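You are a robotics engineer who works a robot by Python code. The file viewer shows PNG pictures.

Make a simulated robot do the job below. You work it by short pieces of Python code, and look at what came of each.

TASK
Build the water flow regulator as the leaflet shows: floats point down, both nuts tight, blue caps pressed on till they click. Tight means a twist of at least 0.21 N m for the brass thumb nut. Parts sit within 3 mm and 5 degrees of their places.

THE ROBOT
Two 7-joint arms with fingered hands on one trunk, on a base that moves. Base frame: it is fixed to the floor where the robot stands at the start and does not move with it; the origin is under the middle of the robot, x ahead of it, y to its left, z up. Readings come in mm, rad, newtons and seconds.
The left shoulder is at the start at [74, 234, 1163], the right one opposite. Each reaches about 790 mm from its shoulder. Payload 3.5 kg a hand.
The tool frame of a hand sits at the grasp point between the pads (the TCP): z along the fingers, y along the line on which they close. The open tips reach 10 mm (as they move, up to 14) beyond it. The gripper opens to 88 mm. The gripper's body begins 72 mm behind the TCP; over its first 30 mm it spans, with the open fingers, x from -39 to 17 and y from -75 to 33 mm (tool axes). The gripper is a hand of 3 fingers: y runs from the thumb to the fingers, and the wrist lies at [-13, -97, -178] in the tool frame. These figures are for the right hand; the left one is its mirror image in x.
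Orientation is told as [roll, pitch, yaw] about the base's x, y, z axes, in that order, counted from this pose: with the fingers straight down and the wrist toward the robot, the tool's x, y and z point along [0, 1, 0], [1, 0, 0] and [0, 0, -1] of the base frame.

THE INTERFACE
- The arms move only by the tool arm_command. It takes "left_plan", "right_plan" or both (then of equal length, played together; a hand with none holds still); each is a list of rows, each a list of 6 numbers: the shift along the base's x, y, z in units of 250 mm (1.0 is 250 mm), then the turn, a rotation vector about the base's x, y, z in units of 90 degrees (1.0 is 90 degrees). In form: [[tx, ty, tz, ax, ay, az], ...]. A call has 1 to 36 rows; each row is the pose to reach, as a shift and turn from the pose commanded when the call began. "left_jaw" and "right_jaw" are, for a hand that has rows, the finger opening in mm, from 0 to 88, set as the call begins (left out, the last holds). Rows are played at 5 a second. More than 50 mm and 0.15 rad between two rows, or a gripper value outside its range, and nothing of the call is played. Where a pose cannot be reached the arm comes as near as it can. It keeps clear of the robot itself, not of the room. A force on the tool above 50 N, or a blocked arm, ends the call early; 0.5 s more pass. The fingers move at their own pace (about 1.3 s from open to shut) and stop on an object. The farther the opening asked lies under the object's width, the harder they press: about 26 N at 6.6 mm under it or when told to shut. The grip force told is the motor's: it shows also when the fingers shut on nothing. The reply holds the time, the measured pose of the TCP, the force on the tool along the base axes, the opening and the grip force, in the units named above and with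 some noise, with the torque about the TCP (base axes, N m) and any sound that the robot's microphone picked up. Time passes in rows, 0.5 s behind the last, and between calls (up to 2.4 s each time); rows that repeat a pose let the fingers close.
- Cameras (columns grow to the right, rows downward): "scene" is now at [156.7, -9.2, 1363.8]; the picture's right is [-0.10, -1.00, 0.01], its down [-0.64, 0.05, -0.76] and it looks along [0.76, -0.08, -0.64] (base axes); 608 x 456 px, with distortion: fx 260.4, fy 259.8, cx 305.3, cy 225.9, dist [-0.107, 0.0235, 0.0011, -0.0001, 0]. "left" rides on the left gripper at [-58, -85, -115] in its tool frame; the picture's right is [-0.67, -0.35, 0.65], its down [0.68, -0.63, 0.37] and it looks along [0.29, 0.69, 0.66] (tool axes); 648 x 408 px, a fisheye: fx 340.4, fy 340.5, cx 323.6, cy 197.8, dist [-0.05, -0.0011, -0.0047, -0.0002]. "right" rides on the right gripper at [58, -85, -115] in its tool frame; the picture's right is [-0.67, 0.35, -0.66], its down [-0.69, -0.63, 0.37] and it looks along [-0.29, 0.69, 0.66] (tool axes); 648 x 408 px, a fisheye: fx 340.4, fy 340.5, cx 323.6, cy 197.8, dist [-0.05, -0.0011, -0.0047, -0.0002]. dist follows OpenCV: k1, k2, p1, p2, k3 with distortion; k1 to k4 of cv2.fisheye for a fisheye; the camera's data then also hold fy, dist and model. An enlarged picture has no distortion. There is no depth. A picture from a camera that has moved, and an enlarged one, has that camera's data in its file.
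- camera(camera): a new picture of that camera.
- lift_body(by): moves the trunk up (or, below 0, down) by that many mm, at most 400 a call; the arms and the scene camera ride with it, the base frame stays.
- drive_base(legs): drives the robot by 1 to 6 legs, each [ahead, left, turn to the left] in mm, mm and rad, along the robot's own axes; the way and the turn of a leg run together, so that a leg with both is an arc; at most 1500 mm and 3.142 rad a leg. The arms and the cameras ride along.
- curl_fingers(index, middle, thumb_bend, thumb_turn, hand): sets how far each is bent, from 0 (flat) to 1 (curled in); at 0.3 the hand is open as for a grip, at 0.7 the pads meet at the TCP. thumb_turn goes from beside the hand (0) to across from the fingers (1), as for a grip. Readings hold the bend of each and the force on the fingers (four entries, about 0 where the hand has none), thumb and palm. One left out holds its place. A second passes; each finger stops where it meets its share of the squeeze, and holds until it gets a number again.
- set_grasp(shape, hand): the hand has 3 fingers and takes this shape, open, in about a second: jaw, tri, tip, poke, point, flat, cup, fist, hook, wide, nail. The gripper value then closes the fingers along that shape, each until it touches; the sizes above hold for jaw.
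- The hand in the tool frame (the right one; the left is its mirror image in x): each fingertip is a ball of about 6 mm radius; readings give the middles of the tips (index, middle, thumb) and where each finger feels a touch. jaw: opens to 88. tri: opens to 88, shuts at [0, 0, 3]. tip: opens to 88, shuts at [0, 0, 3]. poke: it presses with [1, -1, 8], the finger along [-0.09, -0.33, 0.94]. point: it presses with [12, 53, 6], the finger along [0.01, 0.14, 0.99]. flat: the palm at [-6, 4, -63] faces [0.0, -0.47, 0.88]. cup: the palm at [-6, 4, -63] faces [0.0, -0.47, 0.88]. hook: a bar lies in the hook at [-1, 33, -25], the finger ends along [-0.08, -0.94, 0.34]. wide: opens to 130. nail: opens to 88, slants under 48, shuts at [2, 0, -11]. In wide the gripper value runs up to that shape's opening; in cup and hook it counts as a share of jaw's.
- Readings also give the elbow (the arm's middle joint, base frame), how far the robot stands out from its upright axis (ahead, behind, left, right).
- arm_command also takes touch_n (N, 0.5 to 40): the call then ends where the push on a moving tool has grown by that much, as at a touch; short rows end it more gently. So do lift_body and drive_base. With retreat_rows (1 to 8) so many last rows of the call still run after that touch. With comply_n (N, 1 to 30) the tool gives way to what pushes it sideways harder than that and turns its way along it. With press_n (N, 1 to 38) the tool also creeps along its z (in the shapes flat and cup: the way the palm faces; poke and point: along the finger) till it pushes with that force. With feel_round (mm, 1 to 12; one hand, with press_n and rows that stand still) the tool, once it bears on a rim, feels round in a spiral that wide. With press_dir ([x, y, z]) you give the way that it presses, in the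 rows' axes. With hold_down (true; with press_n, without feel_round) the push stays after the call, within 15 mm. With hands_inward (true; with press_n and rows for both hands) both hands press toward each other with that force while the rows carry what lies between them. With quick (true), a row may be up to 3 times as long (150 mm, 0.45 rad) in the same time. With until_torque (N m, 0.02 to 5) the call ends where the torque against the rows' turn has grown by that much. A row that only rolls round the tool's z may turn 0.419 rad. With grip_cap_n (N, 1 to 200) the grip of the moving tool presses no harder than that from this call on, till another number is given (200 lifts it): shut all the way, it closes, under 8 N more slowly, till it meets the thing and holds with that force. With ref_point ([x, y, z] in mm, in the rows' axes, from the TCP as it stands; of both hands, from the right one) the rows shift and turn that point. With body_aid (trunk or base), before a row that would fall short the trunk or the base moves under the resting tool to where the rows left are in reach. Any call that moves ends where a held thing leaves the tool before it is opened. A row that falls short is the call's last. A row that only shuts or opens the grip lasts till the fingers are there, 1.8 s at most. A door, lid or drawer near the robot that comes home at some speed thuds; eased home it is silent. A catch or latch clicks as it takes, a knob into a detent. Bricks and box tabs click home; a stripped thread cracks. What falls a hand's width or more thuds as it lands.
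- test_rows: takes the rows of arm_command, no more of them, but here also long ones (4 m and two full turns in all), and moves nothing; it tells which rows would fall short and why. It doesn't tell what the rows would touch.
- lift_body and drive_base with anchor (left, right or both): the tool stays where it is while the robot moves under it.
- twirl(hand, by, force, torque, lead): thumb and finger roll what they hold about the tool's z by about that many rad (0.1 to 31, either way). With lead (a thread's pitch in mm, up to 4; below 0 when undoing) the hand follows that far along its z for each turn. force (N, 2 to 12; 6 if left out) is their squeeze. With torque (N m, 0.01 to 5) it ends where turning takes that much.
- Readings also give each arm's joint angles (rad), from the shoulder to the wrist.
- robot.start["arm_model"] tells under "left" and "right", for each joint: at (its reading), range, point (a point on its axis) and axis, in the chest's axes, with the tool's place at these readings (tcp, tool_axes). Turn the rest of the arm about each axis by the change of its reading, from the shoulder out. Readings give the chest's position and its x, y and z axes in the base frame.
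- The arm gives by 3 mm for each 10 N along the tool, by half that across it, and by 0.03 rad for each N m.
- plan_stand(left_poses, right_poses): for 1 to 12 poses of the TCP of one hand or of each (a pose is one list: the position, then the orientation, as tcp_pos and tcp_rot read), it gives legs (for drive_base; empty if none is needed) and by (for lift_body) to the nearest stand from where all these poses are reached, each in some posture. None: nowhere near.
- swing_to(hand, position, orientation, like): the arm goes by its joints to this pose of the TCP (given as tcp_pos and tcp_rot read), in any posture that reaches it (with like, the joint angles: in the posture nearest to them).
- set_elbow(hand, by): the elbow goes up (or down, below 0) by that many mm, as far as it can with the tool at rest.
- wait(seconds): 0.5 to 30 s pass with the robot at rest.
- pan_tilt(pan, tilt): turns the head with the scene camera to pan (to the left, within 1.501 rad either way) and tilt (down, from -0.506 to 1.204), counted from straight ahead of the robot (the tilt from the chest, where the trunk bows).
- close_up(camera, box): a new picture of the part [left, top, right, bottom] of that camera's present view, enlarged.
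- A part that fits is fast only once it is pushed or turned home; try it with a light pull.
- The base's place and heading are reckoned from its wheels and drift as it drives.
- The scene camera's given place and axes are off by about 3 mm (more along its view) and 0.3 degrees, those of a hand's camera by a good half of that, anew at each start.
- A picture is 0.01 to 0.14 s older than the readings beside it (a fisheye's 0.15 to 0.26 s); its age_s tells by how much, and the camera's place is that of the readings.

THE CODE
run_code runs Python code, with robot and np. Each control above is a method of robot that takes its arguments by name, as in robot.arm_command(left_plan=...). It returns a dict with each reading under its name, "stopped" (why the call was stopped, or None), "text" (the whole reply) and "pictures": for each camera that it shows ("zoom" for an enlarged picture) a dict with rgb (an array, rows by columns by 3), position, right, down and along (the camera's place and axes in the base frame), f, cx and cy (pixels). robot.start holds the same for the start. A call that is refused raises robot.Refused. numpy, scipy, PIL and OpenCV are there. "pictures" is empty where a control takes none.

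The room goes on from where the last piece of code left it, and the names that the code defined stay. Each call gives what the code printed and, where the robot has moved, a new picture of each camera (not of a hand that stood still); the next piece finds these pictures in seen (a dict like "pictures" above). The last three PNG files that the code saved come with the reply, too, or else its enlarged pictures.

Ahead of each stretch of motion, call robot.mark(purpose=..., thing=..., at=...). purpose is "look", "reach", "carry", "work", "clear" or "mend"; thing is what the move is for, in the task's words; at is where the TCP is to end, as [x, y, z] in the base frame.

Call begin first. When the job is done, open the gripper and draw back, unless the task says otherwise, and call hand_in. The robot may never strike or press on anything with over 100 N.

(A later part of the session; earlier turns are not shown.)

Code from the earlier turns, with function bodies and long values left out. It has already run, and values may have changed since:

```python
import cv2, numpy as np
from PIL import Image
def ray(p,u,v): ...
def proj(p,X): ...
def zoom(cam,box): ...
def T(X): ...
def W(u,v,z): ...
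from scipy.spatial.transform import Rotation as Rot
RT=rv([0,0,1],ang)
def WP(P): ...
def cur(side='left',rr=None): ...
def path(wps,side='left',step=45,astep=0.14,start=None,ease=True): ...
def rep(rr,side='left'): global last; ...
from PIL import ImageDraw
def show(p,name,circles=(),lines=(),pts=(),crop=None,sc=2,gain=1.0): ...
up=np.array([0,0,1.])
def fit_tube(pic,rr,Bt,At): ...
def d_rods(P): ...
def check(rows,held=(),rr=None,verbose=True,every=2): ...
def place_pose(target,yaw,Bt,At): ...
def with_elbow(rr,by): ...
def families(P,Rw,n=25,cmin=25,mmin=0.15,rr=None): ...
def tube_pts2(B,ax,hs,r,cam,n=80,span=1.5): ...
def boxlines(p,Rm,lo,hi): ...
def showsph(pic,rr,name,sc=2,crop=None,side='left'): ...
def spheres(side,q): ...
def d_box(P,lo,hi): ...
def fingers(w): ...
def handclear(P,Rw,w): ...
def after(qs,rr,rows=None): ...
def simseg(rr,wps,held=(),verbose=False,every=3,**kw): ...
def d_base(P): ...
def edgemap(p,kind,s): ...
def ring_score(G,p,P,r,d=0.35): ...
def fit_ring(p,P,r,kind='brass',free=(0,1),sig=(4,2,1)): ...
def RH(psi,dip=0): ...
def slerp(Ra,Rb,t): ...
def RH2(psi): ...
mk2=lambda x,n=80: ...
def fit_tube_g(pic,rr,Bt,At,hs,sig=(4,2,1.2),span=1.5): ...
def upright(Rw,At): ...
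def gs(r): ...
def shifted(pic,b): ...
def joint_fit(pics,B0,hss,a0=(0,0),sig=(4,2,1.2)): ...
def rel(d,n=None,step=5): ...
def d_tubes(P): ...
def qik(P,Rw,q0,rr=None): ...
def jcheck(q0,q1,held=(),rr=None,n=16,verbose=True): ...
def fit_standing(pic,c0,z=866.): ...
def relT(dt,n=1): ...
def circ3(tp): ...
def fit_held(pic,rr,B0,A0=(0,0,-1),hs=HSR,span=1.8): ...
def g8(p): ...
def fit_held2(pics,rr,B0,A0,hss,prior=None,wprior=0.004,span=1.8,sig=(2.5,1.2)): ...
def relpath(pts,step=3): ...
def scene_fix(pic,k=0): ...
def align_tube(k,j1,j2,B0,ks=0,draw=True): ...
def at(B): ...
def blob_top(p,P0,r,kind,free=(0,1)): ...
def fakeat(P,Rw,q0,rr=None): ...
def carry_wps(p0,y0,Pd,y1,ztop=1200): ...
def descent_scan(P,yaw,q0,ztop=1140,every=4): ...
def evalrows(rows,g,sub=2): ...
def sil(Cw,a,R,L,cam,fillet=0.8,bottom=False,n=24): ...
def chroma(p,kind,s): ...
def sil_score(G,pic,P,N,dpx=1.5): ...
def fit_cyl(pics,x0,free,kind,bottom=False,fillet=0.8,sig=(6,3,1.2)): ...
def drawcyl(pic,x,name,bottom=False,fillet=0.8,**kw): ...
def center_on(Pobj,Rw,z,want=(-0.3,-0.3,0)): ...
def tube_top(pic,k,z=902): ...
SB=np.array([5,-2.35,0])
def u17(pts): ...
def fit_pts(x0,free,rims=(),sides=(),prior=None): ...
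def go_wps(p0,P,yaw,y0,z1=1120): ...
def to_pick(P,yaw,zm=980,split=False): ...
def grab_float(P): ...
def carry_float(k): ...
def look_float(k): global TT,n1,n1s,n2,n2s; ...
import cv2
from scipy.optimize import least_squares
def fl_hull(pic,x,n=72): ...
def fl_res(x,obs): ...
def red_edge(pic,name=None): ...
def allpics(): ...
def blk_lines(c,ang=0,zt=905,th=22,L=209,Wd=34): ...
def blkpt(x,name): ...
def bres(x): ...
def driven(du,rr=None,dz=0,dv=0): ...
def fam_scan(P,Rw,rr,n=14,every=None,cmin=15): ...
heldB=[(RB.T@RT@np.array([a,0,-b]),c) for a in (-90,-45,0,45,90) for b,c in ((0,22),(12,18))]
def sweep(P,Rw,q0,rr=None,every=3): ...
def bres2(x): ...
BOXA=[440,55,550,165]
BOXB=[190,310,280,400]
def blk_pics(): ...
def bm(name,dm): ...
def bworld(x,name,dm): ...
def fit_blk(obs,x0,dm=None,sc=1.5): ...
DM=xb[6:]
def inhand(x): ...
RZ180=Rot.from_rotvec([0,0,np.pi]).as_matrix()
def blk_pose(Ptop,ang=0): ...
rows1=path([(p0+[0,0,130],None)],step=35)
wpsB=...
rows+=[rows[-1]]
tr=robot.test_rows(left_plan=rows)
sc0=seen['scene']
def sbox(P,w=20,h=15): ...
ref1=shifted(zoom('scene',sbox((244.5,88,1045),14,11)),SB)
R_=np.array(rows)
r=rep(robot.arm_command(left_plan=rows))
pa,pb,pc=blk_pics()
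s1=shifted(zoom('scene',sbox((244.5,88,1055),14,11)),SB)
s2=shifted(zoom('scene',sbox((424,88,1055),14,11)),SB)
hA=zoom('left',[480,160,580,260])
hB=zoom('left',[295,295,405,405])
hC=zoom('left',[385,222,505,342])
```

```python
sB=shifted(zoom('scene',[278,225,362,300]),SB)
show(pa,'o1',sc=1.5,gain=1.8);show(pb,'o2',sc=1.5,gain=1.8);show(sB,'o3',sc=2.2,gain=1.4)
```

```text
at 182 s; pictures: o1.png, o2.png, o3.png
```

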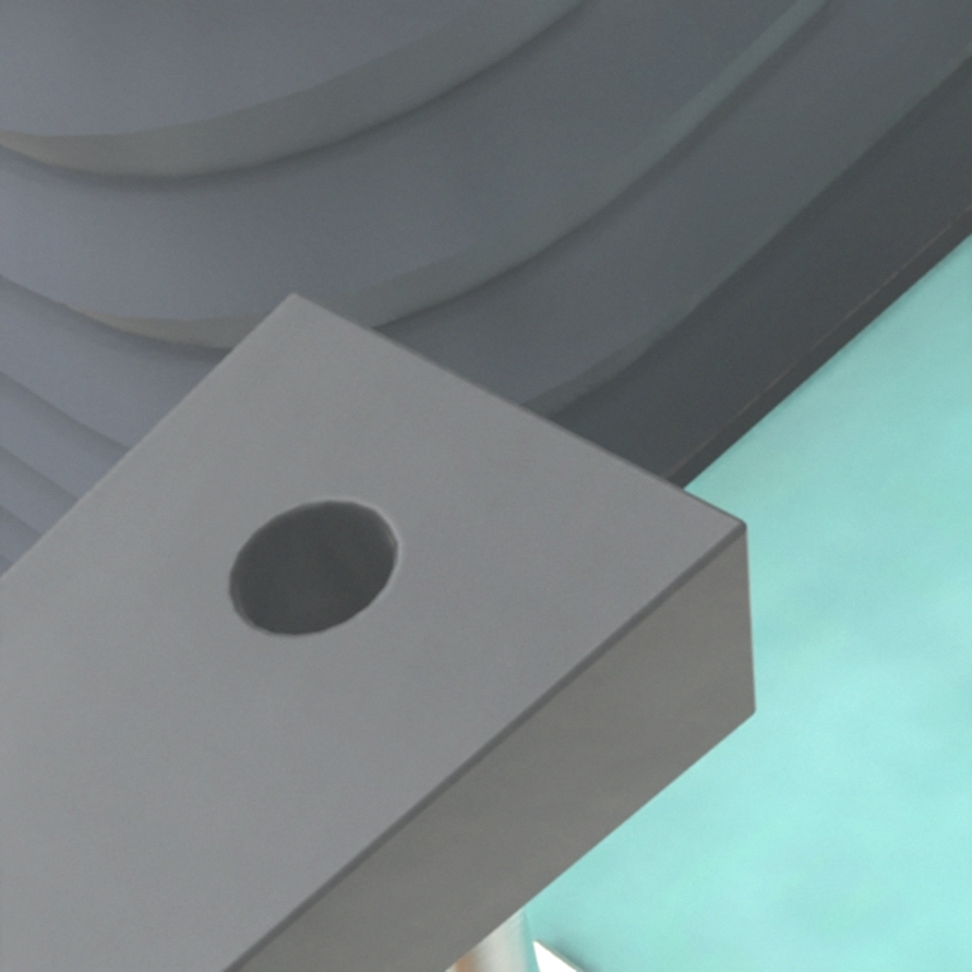

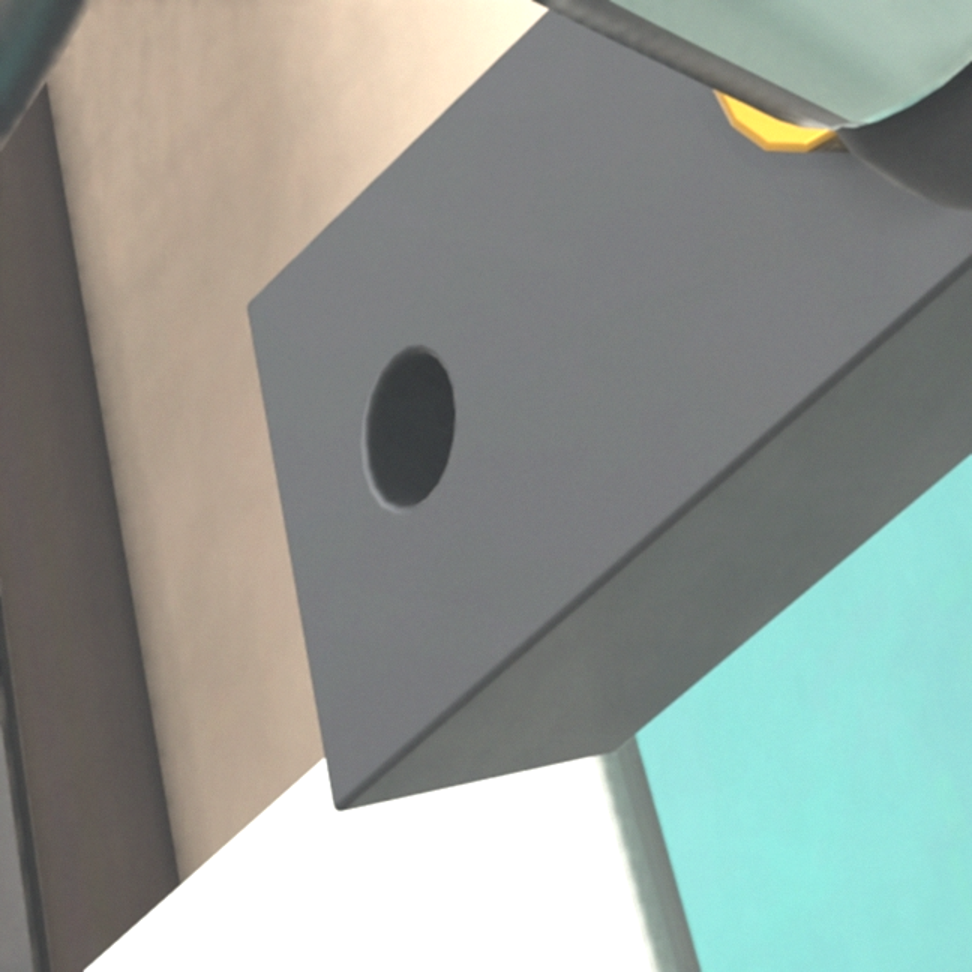

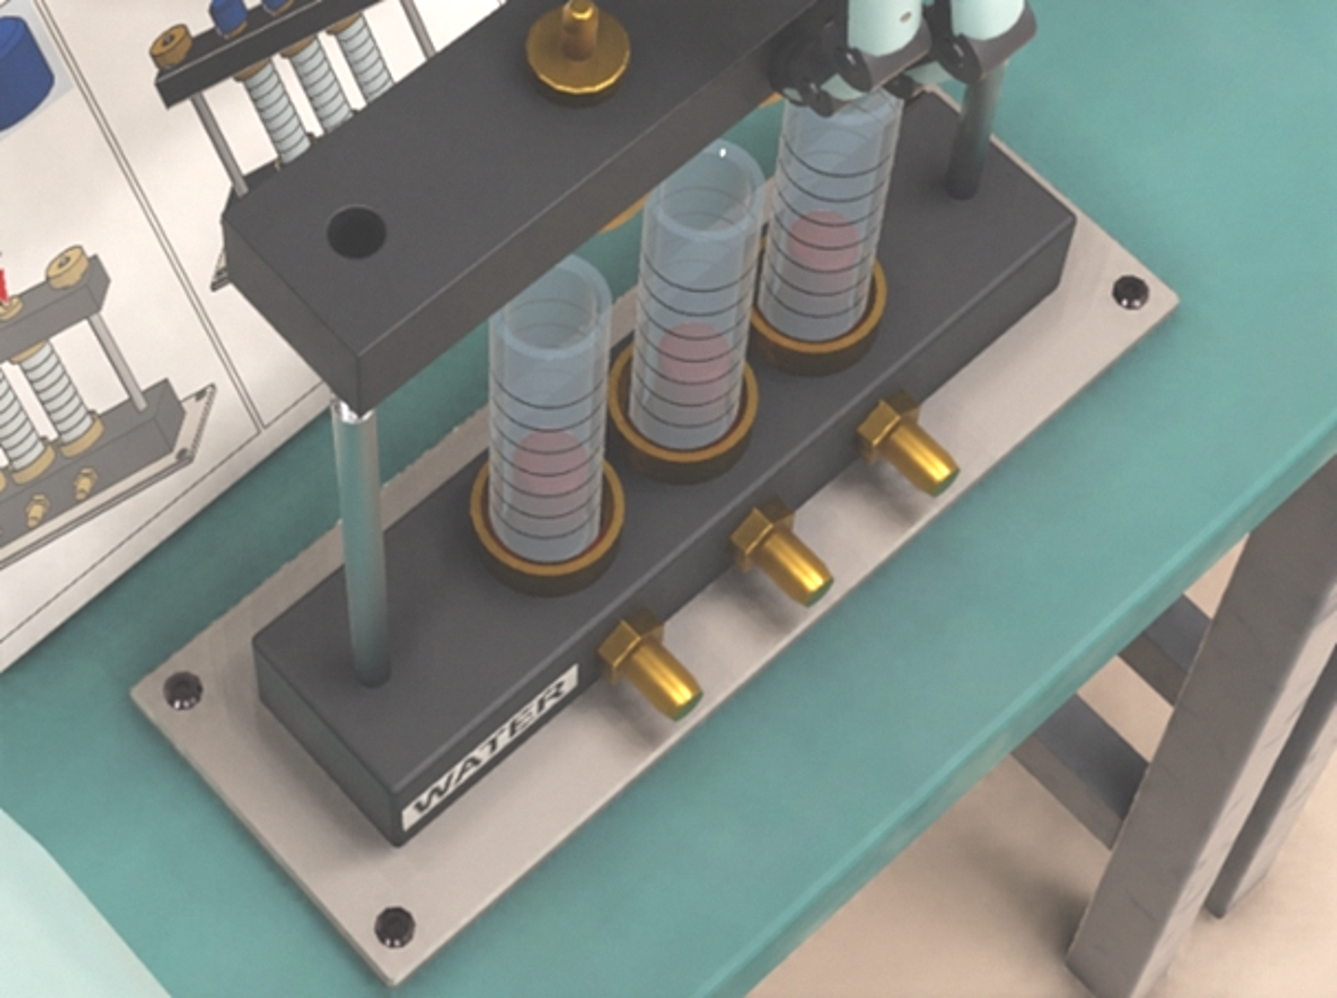

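```python
print([T(p['position']).round(2) for p in (hA,hB,hC,pa,pb)],[T(p['position']).round(2) for p in (s1,s2,sB)])
BC=np.array([334.5,88.])
def adj(pic,d):
    q=dict(pic);Rr=Rot.from_rotvec(RT@d[3:6]).as_matrix();q['position']=np.array(pic['position'])+RT@d[:3]
    for k in ('right','down','along'): q[k]=Rr@np.array(pic[k])
    return q
def basept(n,b):
    k=n[0]
    if k=='k': return W(BC[0]+40*(int(n[1])-1),BC[1],913)
    sx,sy=[1 if c=='+' else -1 for c in n[1:3]]
    if k=='w': return W(BC[0]+sx*b[0],BC[1]+sy*b[1],b[2])
    if k=='c': return W(BC[0]+sx*b[3],BC[1]+sy*b[4],b[5])
def px(q,sc): return (np.array(q,float)+.5)/sc-.5
def bundle(obs,x0,b0=None,verbose=True):
    def f(y):
        xb_=y[:6];ds={'h':y[6:12],'s':y[12:18]};b=y[18:25] if b0 is None else b0;out=[]
        for cam,pic,sc,Ob in obs:
            p=adj(pic,ds[cam])
            for n,q in Ob.items():
                if n[0]=='R':
                    A=W(BC[0]+(90 if n[1]=='2' else -90),BC[1],1000)
                    for sg,pts in zip((1,-1),q):
                        for a in pts:
                            o_,r_=ray(p,*px(a,sc));nrm=np.cross(r_,up);nrm/=np.linalg.norm(nrm);d=(A-o_)@nrm
                            out.append(abs(d)-b[6])
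                    continue
                X=basept(n[1:],b) if n[0]=='B' else bworld(xb_,n,DM)
                out+=list((proj(p,X)-px(q,sc))*np.linalg.norm(X-p['position'])/p['f']*(0.6 if n[:2]=='Bc' else 1))
        return np.r_[out,y[6:9]*0.08,y[9:12]*20,y[12:15]*0.05,y[15:18]*15]
    y0=np.r_[x0,np.zeros(12),[122,37,867,108,23,903,4] if b0 is None else []]
    o=least_squares(f,y0,x_scale='jac');y=o.x
    Rb=Rot.from_rotvec(y[3:6]).as_matrix()
    e=Rot.from_matrix(Rb@RZ180).as_rotvec()
    hb=[T(bworld(y,n,DM)) for n in ('h+b','h-b')]
    if verbose:
        print('rms',o.fun.std().round(2),'max',np.abs(o.fun).max().round(2),'base',y[18:].round(2))
        print('hand d',y[6:9].round(2),np.degrees(y[9:12]).round(2),'scene d',y[12:15].round(2),np.degrees(y[15:18]).round(2))
        print('block top',y[:3].round(2),'rot err deg',np.degrees(e).round(2))
        print('hole bottoms rel rods',(hb[0]-[BC[0]-90,BC[1],1043]).round(2),(hb[1]-[BC[0]+90,BC[1],1043]).round(2))
    return y,e,hb
obs=[('h',hA,1.5,{'Bw-+':(745,640),'Bc-+':(585,578),'R1':([(206,268),(303,536)],[(288,205),(366,520)])}),
('h',hB,1.5,{'Bw++':(764,687),'Bw+-':(509,232),'Bc++':(680,584),'Bc+-':(505,265),'R2':([(200,383),(540,346)],[(85,487),(565,409)])}),
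('h',hC,1.5,{'Bk0':(672.5,257.5),'Bk1':(429,448),'Bk2':(203.5,625)}),
('h',pa,1.5,{'c++t':(293,293),'c+-t':(747,522),'c+-b':(756,712),'h+':(315,565)}),
('h',pb,1.5,{'c-+t':(247,304),'c--t':(337,811),'c--b':(615,750),'h-':(409,427)}),
('s',sB,2.2,{'Bw-+':(182,690),'Bw--':(394,926),'Bw+-':(1130,291),'Bc-+':(253,641),'Bc--':(394,788),'Bc+-':(1076,215),'Bc++':(930,88),'R1':([(333,420),(354,675)],[(375,415),(390,672)]),'R2':([(965,90),(946,186)],[(1002,75),(978,192)]),'Bk0':(547.5,509),'Bk1':(683,398),'Bk2':(815,293)}),
('s',s1,1.5,{'c+-t':(254,180),'c++t':(469,404),'c++b':(473,502),'c+-b':(260,284),'h+':(467,206),'R1':([(428,470),(443,680)],[(497,490),(508,660)])}),
('s',s2,1.5,{'c--t':(478,9),'c-+t':(699,187),'c-+b':(661,307),'h-':(502,160)})]
y,e,hb=bundle(obs,[334,88,1088,0,0,np.pi]);YB=y.copy()
```

```text
[array([ 282.53,  153.18, 1205.6 ]), array([ 282.53,  153.18, 1205.6 ]), array([ 282.53,  153.18, 1205.6 ]), array([ 282.53,  153.18, 1205.6 ]), array([ 282.53,  153.18, 1205.6 ])] [array([  71.65, -142.28, 1581.3 ]), array([  71.65, -142.28, 1581.3 ]), array([  71.65, -142.28, 1581.3 ])]
rms 0.2 max 0.79 base [115.75  35.81 871.33 103.74  23.11 903.27   3.82]
hand d [-0.06 -0.22  1.54] [0.01 0.08 0.03] scene d [-0.59 -1.24  1.3 ] [ 0.25  0.06 -0.37]
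block top [ 336.63   86.   1088.09] rot err deg [ 2.01 -0.33 -0.16]
hole bottoms rel rods [ 2.27 -0.9  20.87] [ 2.27 -1.43 21.89]
at 182 s; pictures: none, as the robot has not moved
```

```python
def corr_rows(y,e,hb,dz,n=4,side=1.0):
    "rows that level the block about its hole-bottom centre, centre it and lower it by dz"
    C=(hb[0]+hb[1])/2;d=np.r_[(BC-C[:2])*side,0];p=T(cur()[0]);rows=[]
    for k in range(1,n+1):
        a=min(1,k/max(1,n-1));Rr=Rot.from_rotvec(-e*a).as_matrix()
        pn=C+Rr@(p-C)+d*a+[0,0,dz*k/n]
        rows.append([float(t) for t in np.r_[RT@(pn-p)/250,RT@(-e*a)/(np.pi/2)]])
    return rows
def gray(p): return cv2.GaussianBlur(p['rgb'].astype(np.float32).mean(2),(0,0),0.8)
def track(p0,q0,p1,guess,hw=22,sr=30):
    g0,g1=gray(p0),gray(p1)
    t=cv2.getRectSubPix(g0,(2*hw+1,2*hw+1),tuple(map(float,q0)));s=cv2.getRectSubPix(g1,(2*(hw+sr)+1,)*2,tuple(map(float,guess)))
    m=cv2.matchTemplate(s,t,cv2.TM_CCOEFF_NORMED);j,i=np.unravel_index(m.argmax(),m.shape)
    dx=dy=0
    if 0<i<2*sr and 0<j<2*sr:
        dx=(m[j,i-1]-m[j,i+1])/(2*(m[j,i-1]-2*m[j,i]+m[j,i+1]));dy=(m[j-1,i]-m[j+1,i])/(2*(m[j-1,i]-2*m[j,i]+m[j+1,i]))
    return np.array(guess)+[i-sr+dx,j-sr+dy],m.max()
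rows=corr_rows(y,e,hb,-15.5,5);print(np.round(rows[-1],4))
pose_prev=cur()
r=rep(robot.arm_command(left_plan=rows+[rows[-1]]));gs(r)
pa,pb,pc=blk_pics();hA=zoom('left',[480,160,580,260]);hB=zoom('left',[295,295,405,405]);hC=zoom('left',[385,222,505,342])
s1=shifted(zoom('scene',sbox((244.5,88,1055),14,11)),SB);s2=shifted(zoom('scene',sbox((424,88,1055),14,11)),SB);sB=shifted(zoom('scene',[278,225,362,300]),SB)
def mosaic(pics,name,sc=1.0,gain=1.6,pts=None):
    ims=[]
    for i,p in enumerate(pics):
        im=p['rgb'].astype(float);im=np.clip((im-np.median(im))*gain+128,0,255).astype(np.uint8)
        im=Image.fromarray(im).resize((int(im.shape[1]*sc),int(im.shape[0]*sc)),Image.BICUBIC)
        if pts:
            d=ImageDraw.Draw(im)
            for q in pts[i]:
                a=(np.array(q)+.5)*sc-.5;d.line([a[0]-5,a[1],a[0]+5,a[1]],fill='red');d.line([a[0],a[1]-5,a[0],a[1]+5],fill='red')
        ims.append(im)
    out=Image.new('RGB',(sum(i.width for i in ims),max(i.height for i in ims)));x=0
    for i in ims: out.paste(i,(x,0));x+=i.width
    out.save(name+'.png')
def retrack(obs,y,newpics,pose_prev,b):
    p0,R0=pose_prev;p1,R1=cur();dR=R1@R0.T;ds={'h':y[6:12],'s':y[12:18]};out=[];marks=[]
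    for (cam,pic,sc,Ob),pn in zip(obs,newpics):
        On={};mk=[]
        for n,q in Ob.items():
            if n[0]=='R': continue
            X=basept(n[1:],b) if n[0]=='B' else p1+dR@(bworld(y,n,DM)-p0)
            g=proj(adj(pn,ds[cam]),X);h,w=pn['rgb'].shape[:2]
            if not(8<g[0]<w-8 and 8<g[1]<h-8):continue
            if n[:2]=='Bk':
                xr,s_=fit_ring(pn,T(X),RK,free=(0,1));q1=proj(pn,WP(xr[:3]));s_=1
            else: q1,s_=track(pic,px(q,sc),pn,g,hw={'h':50,'w':30}.get(n[0] if n[0]!='B' else n[1],18) if cam=='h' else {'h':36}.get(n[0],14))
            if s_>0.88: On[n]=tuple(q1);mk.append(q1)
        out.append((cam,pn,1.0,On));marks.append(mk)
    return out,marks
for rr_ in (15.5,16,16.5): print(rr_,fit_ring(hC,(334.5,88,913),rr_,free=(0,1)))
print(fit_ring(hC,(334.5,88,913),16,free=(0,1,3)))
```

```text
[-0.004  0.01  -0.062 -0.017  0.015  0.002]
t 183.4 stop: None | TCP [ 334.7   88.8 1062.9] rpy [ -1.3   6.4 -90.4] | F [ 0.5 -0.8 -2.6] Tq [-0.005  0.009 -0.02 ] | w 29.4 g 18.0
   elbow [ 149.  331. 1379.] q [0.731, 1.491, -1.18, 2.07, 2.114, -0.963, -0.813] clear(leaf,wall) [131. 187.] chest [   0.4 -193.2 1381.8]
    ["left joints allow a turn about the tool's z of: [3.84, -0.524]"]
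   tips [[-4.9, 20.6, 3.8], [9.0, 21.4, 1.9], [-1.4, -23.2, 2.4]] F [10.6, 5.3, 0.0, 0.1, 15.7, 0.1] touch [[-4.1, 17.1, 3.3], [8.3, 17.0, 3.2], [-0.4, -18.5, 2.2]]
15.5 (array([334.217,  89.273, 913.   ,  15.5  ]), np.float64(21.77453327641149))
16 (array([334.553,  88.764, 913.   ,  16.   ]), np.float64(35.49073768647682))
16.5 (array([334.942,  88.416, 913.   ,  16.5  ]), np.float64(53.78809579094059))
(array([334.919,  88.438, 913.   ,  16.451]), np.float64(54.14763762554214))
at 183 s; pictures: scene, left, 313_zoom.png, 314_zoom.png, 315_zoom.png
```

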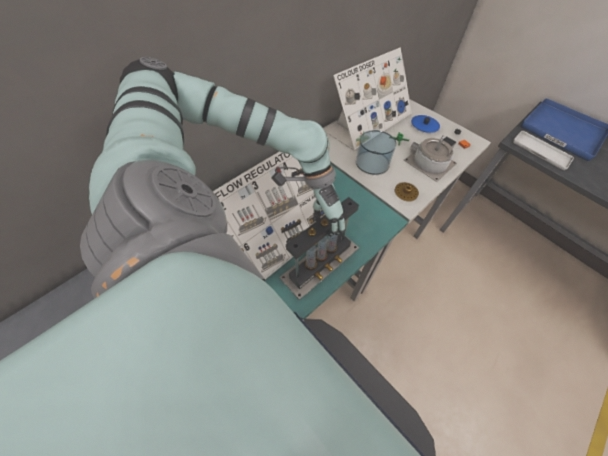

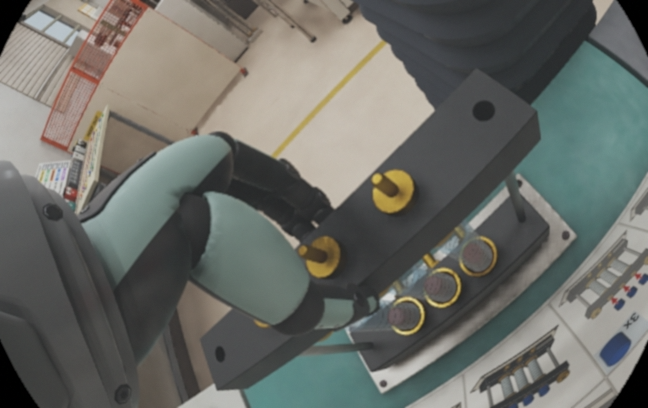

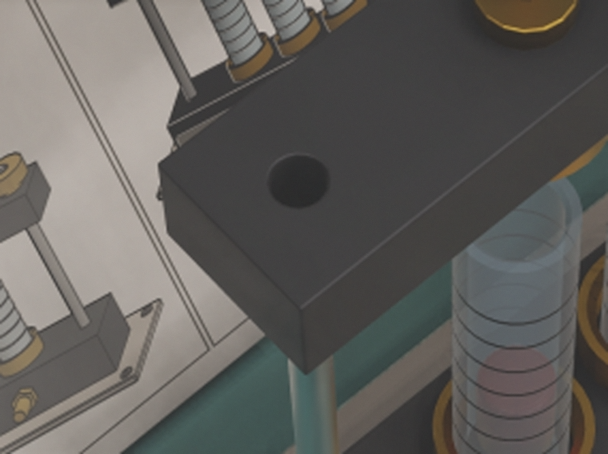

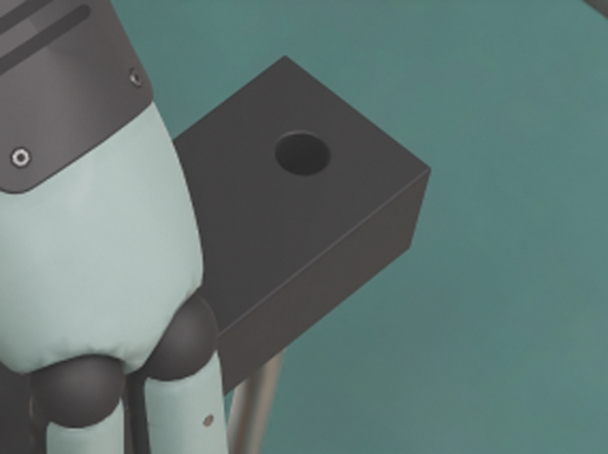

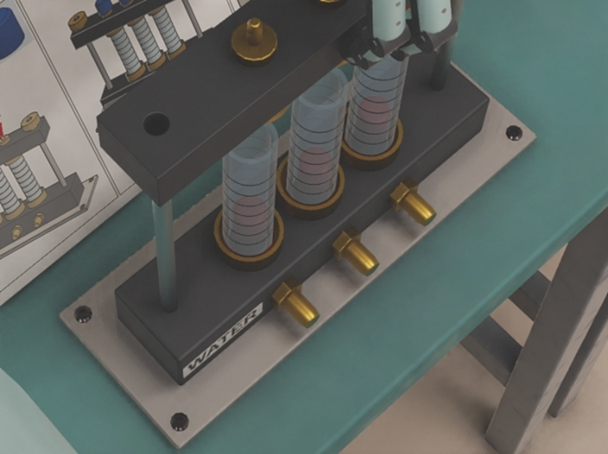

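```python
RK=16.5
obs0=obs;B0=YB[18:25];pose0=pose_prev
def remeasure(showit=True):
    new=[zoom('left',[480,160,580,260]),zoom('left',[295,295,405,405]),zoom('left',[385,222,505,342]),zoom('left',BOXA),zoom('left',BOXB),
         shifted(zoom('scene',[278,225,362,300]),SB),shifted(zoom('scene',sbox((244.5,88,1050),14,11)),SB),shifted(zoom('scene',sbox((424,88,1050),14,11)),SB)]
    ob,marks=retrack(obs0,YB,new,pose0,B0)
    ob[5][3].update({k:tuple((px(v,2.2)[0][0],)) for k,v in {}.items()})
    print([list(o[3]) for o in ob])
    p0,R0=pose0;p1,R1=cur();x0=np.r_[T(p1+R1@R0.T@(WP(YB[:3])-p0)),YB[3:6]]
    res=bundle(ob,x0,B0)
    if showit: mosaic([new[0],new[1]],'o1',pts=marks[:2]);mosaic([new[6],new[7]],'o2',pts=marks[6:8])
    return res
y,e,hb=remeasure()
```

```text
[['Bw-+', 'Bc-+'], ['Bw++', 'Bc++'], ['Bk0', 'Bk1', 'Bk2'], ['c++t', 'c+-t', 'c+-b', 'h+'], ['c-+t', 'c--t', 'c--b', 'h-'], ['Bw-+', 'Bw--', 'Bw+-', 'Bc-+', 'Bc--', 'Bc+-', 'Bk0', 'Bk1', 'Bk2'], ['c+-t', 'c++t', 'h+'], ['c--t', 'c-+t', 'c-+b', 'h-']]
rms 0.63 max 3.89 base []
hand d [-2.25 -2.43  1.22] [ 0.37 -0.3   0.08] scene d [-3.92 -4.54 -0.04] [ 0.5  -0.16 -0.4 ]
block top [ 334.11   87.6  1073.53] rot err deg [ 1.82 -0.76  0.19]
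hole bottoms rel rods [-0.07  0.07  5.63] [-0.09  0.64  8.04]
at 183 s; pictures: o1.png, o2.png
```

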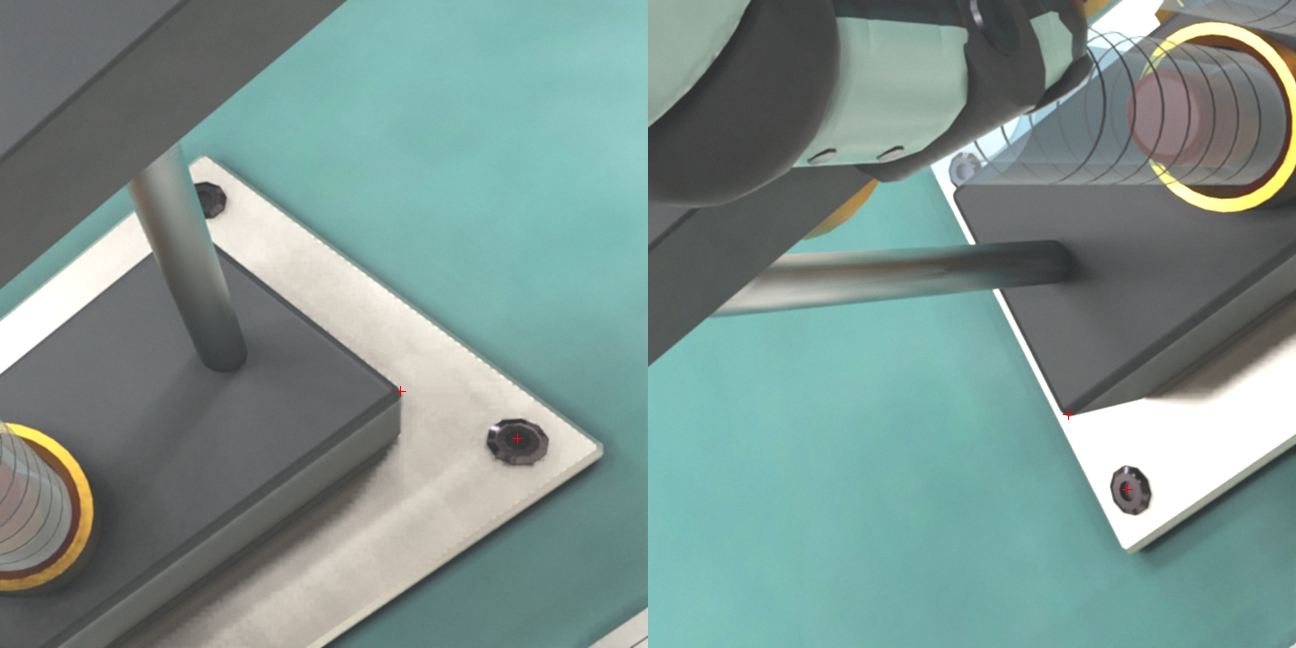

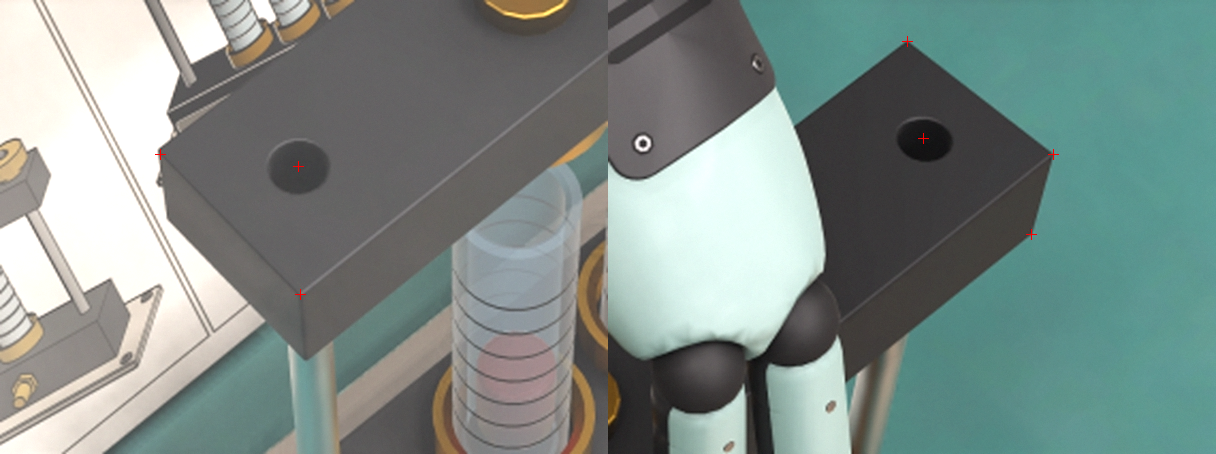

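```python
def take():
    return [zoom('left',[480,160,580,260]),zoom('left',[295,295,405,405]),zoom('left',[385,222,505,342]),zoom('left',BOXA),zoom('left',BOXB),
         shifted(zoom('scene',[278,225,362,300]),SB),shifted(zoom('scene',sbox((244.5,88,1050),14,11)),SB),shifted(zoom('scene',sbox((424,88,1050),14,11)),SB)]
new=take()
ob,marks=retrack(obs0,YB,new,pose0,B0)
for k in ('Bk0','Bk1','Bk2'): ob[5][3].pop(k,None)
ob[0][3]['R1']=([(130,183),(204,360)],[(180,148),(246,350)])
ob[1][3]['R2']=([(132,255),(324,244)],[(67,317),(347,289)])
ob[6][3]['R1']=([(289,345),(297,450)],[(334,345),(340,445)])
p0,R0=pose0;p1,R1=cur();x0=np.r_[T(p1+R1@R0.T@(WP(YB[:3])-p0)),YB[3:6]]
y,e,hb=bundle(ob,x0,B0)
for (c,p,s,O_),(c0,p0_,s0,O0) in zip(ob,obs0):
    if 'h+' in O_ or 'h-' in O_: print(c,{n:(np.array(q)-px(O0[n],s0)).round(1).tolist() for n,q in O_.items() if n[0]!='R'})
```

```text
rms 0.58 max 3.83 base []
hand d [-0.33 -0.03  1.78] [-0.06  0.04  0.06] scene d [-0.62 -0.2   4.21] [ 0.1   0.1  -0.33]
block top [ 335.17   89.06 1074.24] rot err deg [ 1.31 -0.55  0.23]
hole bottoms rel rods [0.9  1.24 6.66] [0.89 1.96 8.4 ]
h {'c++t': [0.3, 0.1], 'c+-t': [-0.2, -0.2], 'c+-b': [-0.1, -0.2], 'h+': [-0.4, -0.1]}
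h {'c-+t': [0.4, 0.2], 'c--t': [0.3, -0.0], 'c--b': [-38.2, 9.5], 'h-': [0.3, -0.1]}
s {'c+-t': [-9.0, 35.0], 'c++t': [-12.0, 25.1], 'h+': [-12.6, 29.0]}
s {'c--t': [-18.8, 35.5], 'c-+t': [-20.6, 29.8], 'c-+b': [-16.9, 29.7], 'h-': [-18.5, 32.4]}
at 183 s; pictures: 330_zoom.png, 331_zoom.png, 332_zoom.png
```

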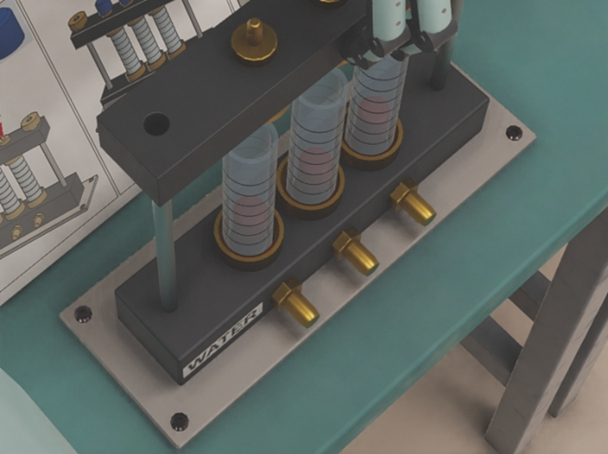

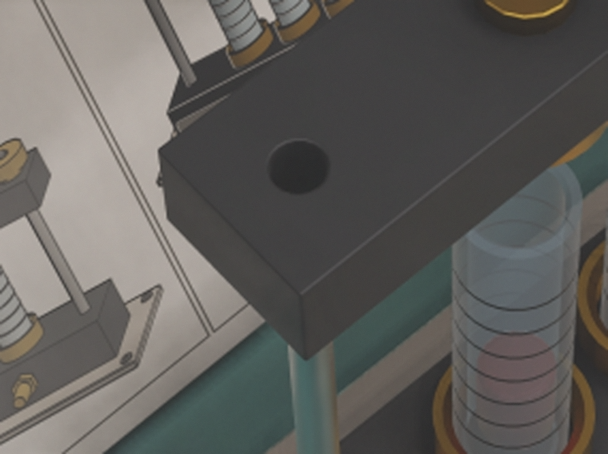

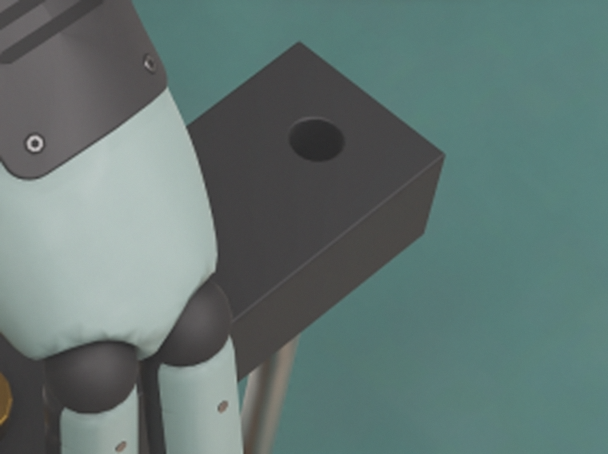

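```python
ob[4][3]['c--b']=tuple(px(obs0[4][3]['c--b'],1.5));ob[6][3].pop('c+-t',None)
y,e,hb=bundle(ob,x0,B0)
```

```text
rms 0.25 max 1.01 base []
hand d [-0.57 -0.13  1.95] [-0.04  0.    0.08] scene d [-0.87  0.65  2.82] [ 0.08  0.06 -0.38]
block top [ 335.1   89.2 1074. ] rot err deg [ 0.17 -0.17  0.24]
hole bottoms rel rods [0.67 0.89 7.02] [0.67 1.64 7.55]
at 183 s; pictures: none, as the robot has not moved
```

```python
c=np.array(corr_rows(y,e,hb,-4,2,side=0.85)[-1])
rows=[list(c*0.6),list(c)]+[list(c+np.r_[0,0,-k*3.5/250,0,0,0]) for k in range(1,6)]
r=rep(robot.arm_command(left_plan=[[float(a) for a in w] for w in rows],touch_n=3));gs(r)
s1=shifted(zoom('scene',sbox((244.5,88,1045),14,11)),SB);s2=shifted(zoom('scene',sbox((424,88,1045),14,11)),SB);pa,pb,pc=blk_pics()
mosaic([s1,s2],'o1');mosaic([pa,pb],'o2')
```

```text
t 185.2 stop: None | TCP [ 333.    88.7 1042.5] rpy [ -1.6   6.  -90.8] | F [ 0.2  0.  -2.7] Tq [-0.012 -0.019 -0.02 ] | w 29.2 g 18.0
   elbow [ 156.  326. 1363.] q [0.698, 1.445, -1.192, 2.026, 2.087, -0.942, -0.848] clear(leaf,wall) [120. 190.] chest [   0.4 -193.3 1381.8]
    ["left joints allow a turn about the tool's z of: [3.665, -0.524]"]
   tips [[-4.9, 20.6, 3.8], [9.0, 21.4, 1.9], [-1.3, -23.2, 2.4]] F [10.1, 5.4, 0.0, 0.1, 15.5, 0.1] touch [[-5.1, 17.6, 3.9], [9.4, 17.0, 4.3], [-1.3, -19.4, 2.2]]
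at 185 s; pictures: scene, left, o1.png, o2.png
```

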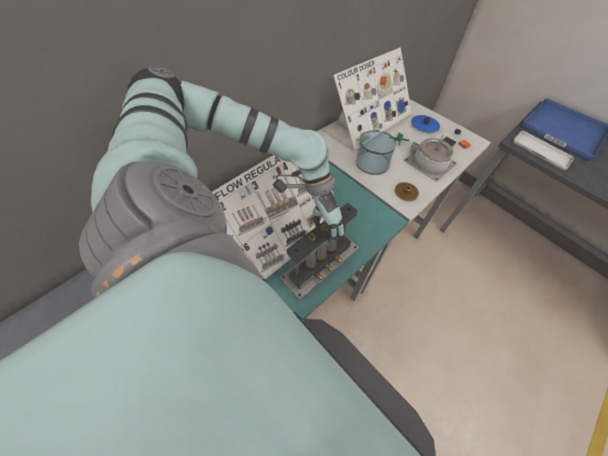

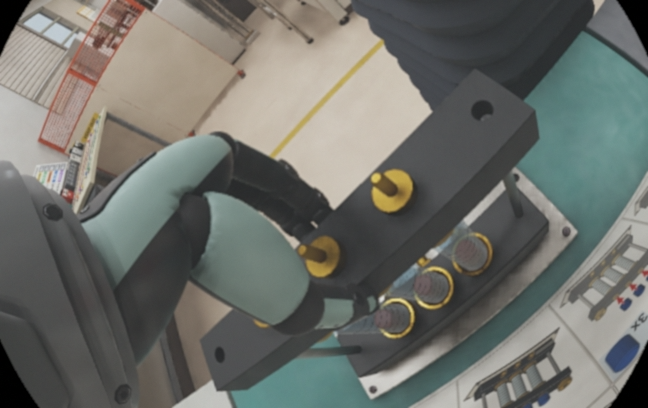

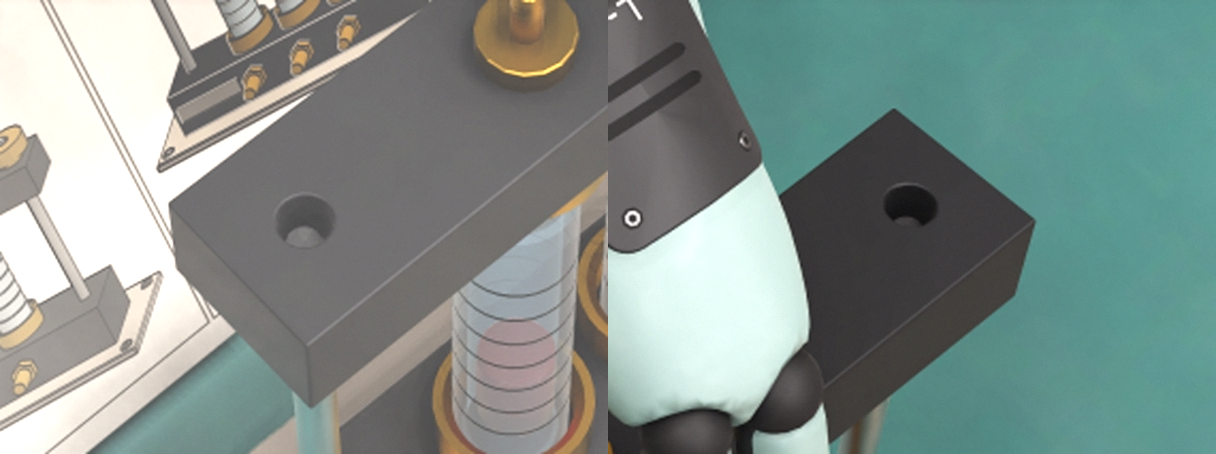

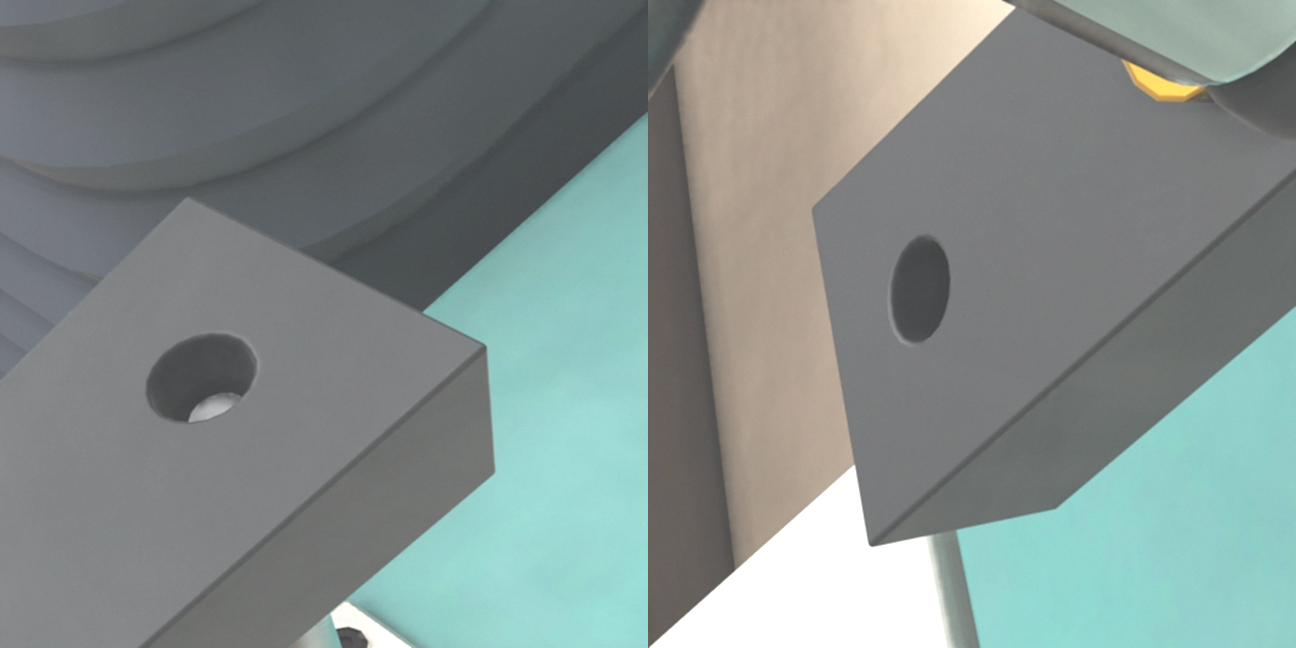

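```python
r=rep(robot.arm_command(left_plan=relpath([(0,0,-16)],step=4)+relpath([(0,0,-16),(0,0,-32)],step=2.7)[6:],touch_n=5));gs(r)
s1=shifted(zoom('scene',sbox((244.5,88,1035),14,11)),SB);s2=shifted(zoom('scene',sbox((424,88,1035),14,11)),SB);pa,pb,pc=blk_pics()
mosaic([s1,s2],'o1');mosaic([pa,pb],'o2');sB=shifted(zoom('scene',[278,205,362,295]),SB);show(sB,'o3',sc=2,gain=1.4)
```

```text
t 187.7 stop: stopped in row 10 (left hand): the force on the tool changed by as much as was asked; the commanded pose now lies on the row's line, as far along as the tool got | TCP [ 334.1   89.6 1018.4] rpy [ -1.6   6.  -90.8] | F [-0.9 -0.5 -3. ] Tq [ 0.007 -0.031  0.   ] | w 29.3 g 17.7
   elbow [ 157.  324. 1346.] q [0.661, 1.398, -1.203, 1.979, 2.046, -0.916, -0.876] clear(leaf,wall) [108. 193.] chest [   0.5 -193.1 1381.8]
    ["left joints allow a turn about the tool's z of: [3.665, -0.524]", "stopped in row 10 (left hand): the force on the tool changed by as much as was asked; the commanded pose now lies on the row's line, as far along as the tool got"]
   tips [[-4.2, 19.7, 3.3], [9.0, 21.4, 1.9], [0.5, -23.2, 2.7]] F [10.6, 5.7, 0.0, 0.0, 16.0, 0.1] touch [[-4.4, 17.7, 3.6], [9.2, 16.2, 3.5], [-0.1, -18.8, 1.6]]
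at 188 s; pictures: scene, left, o1.png, o2.png, o3.png
```

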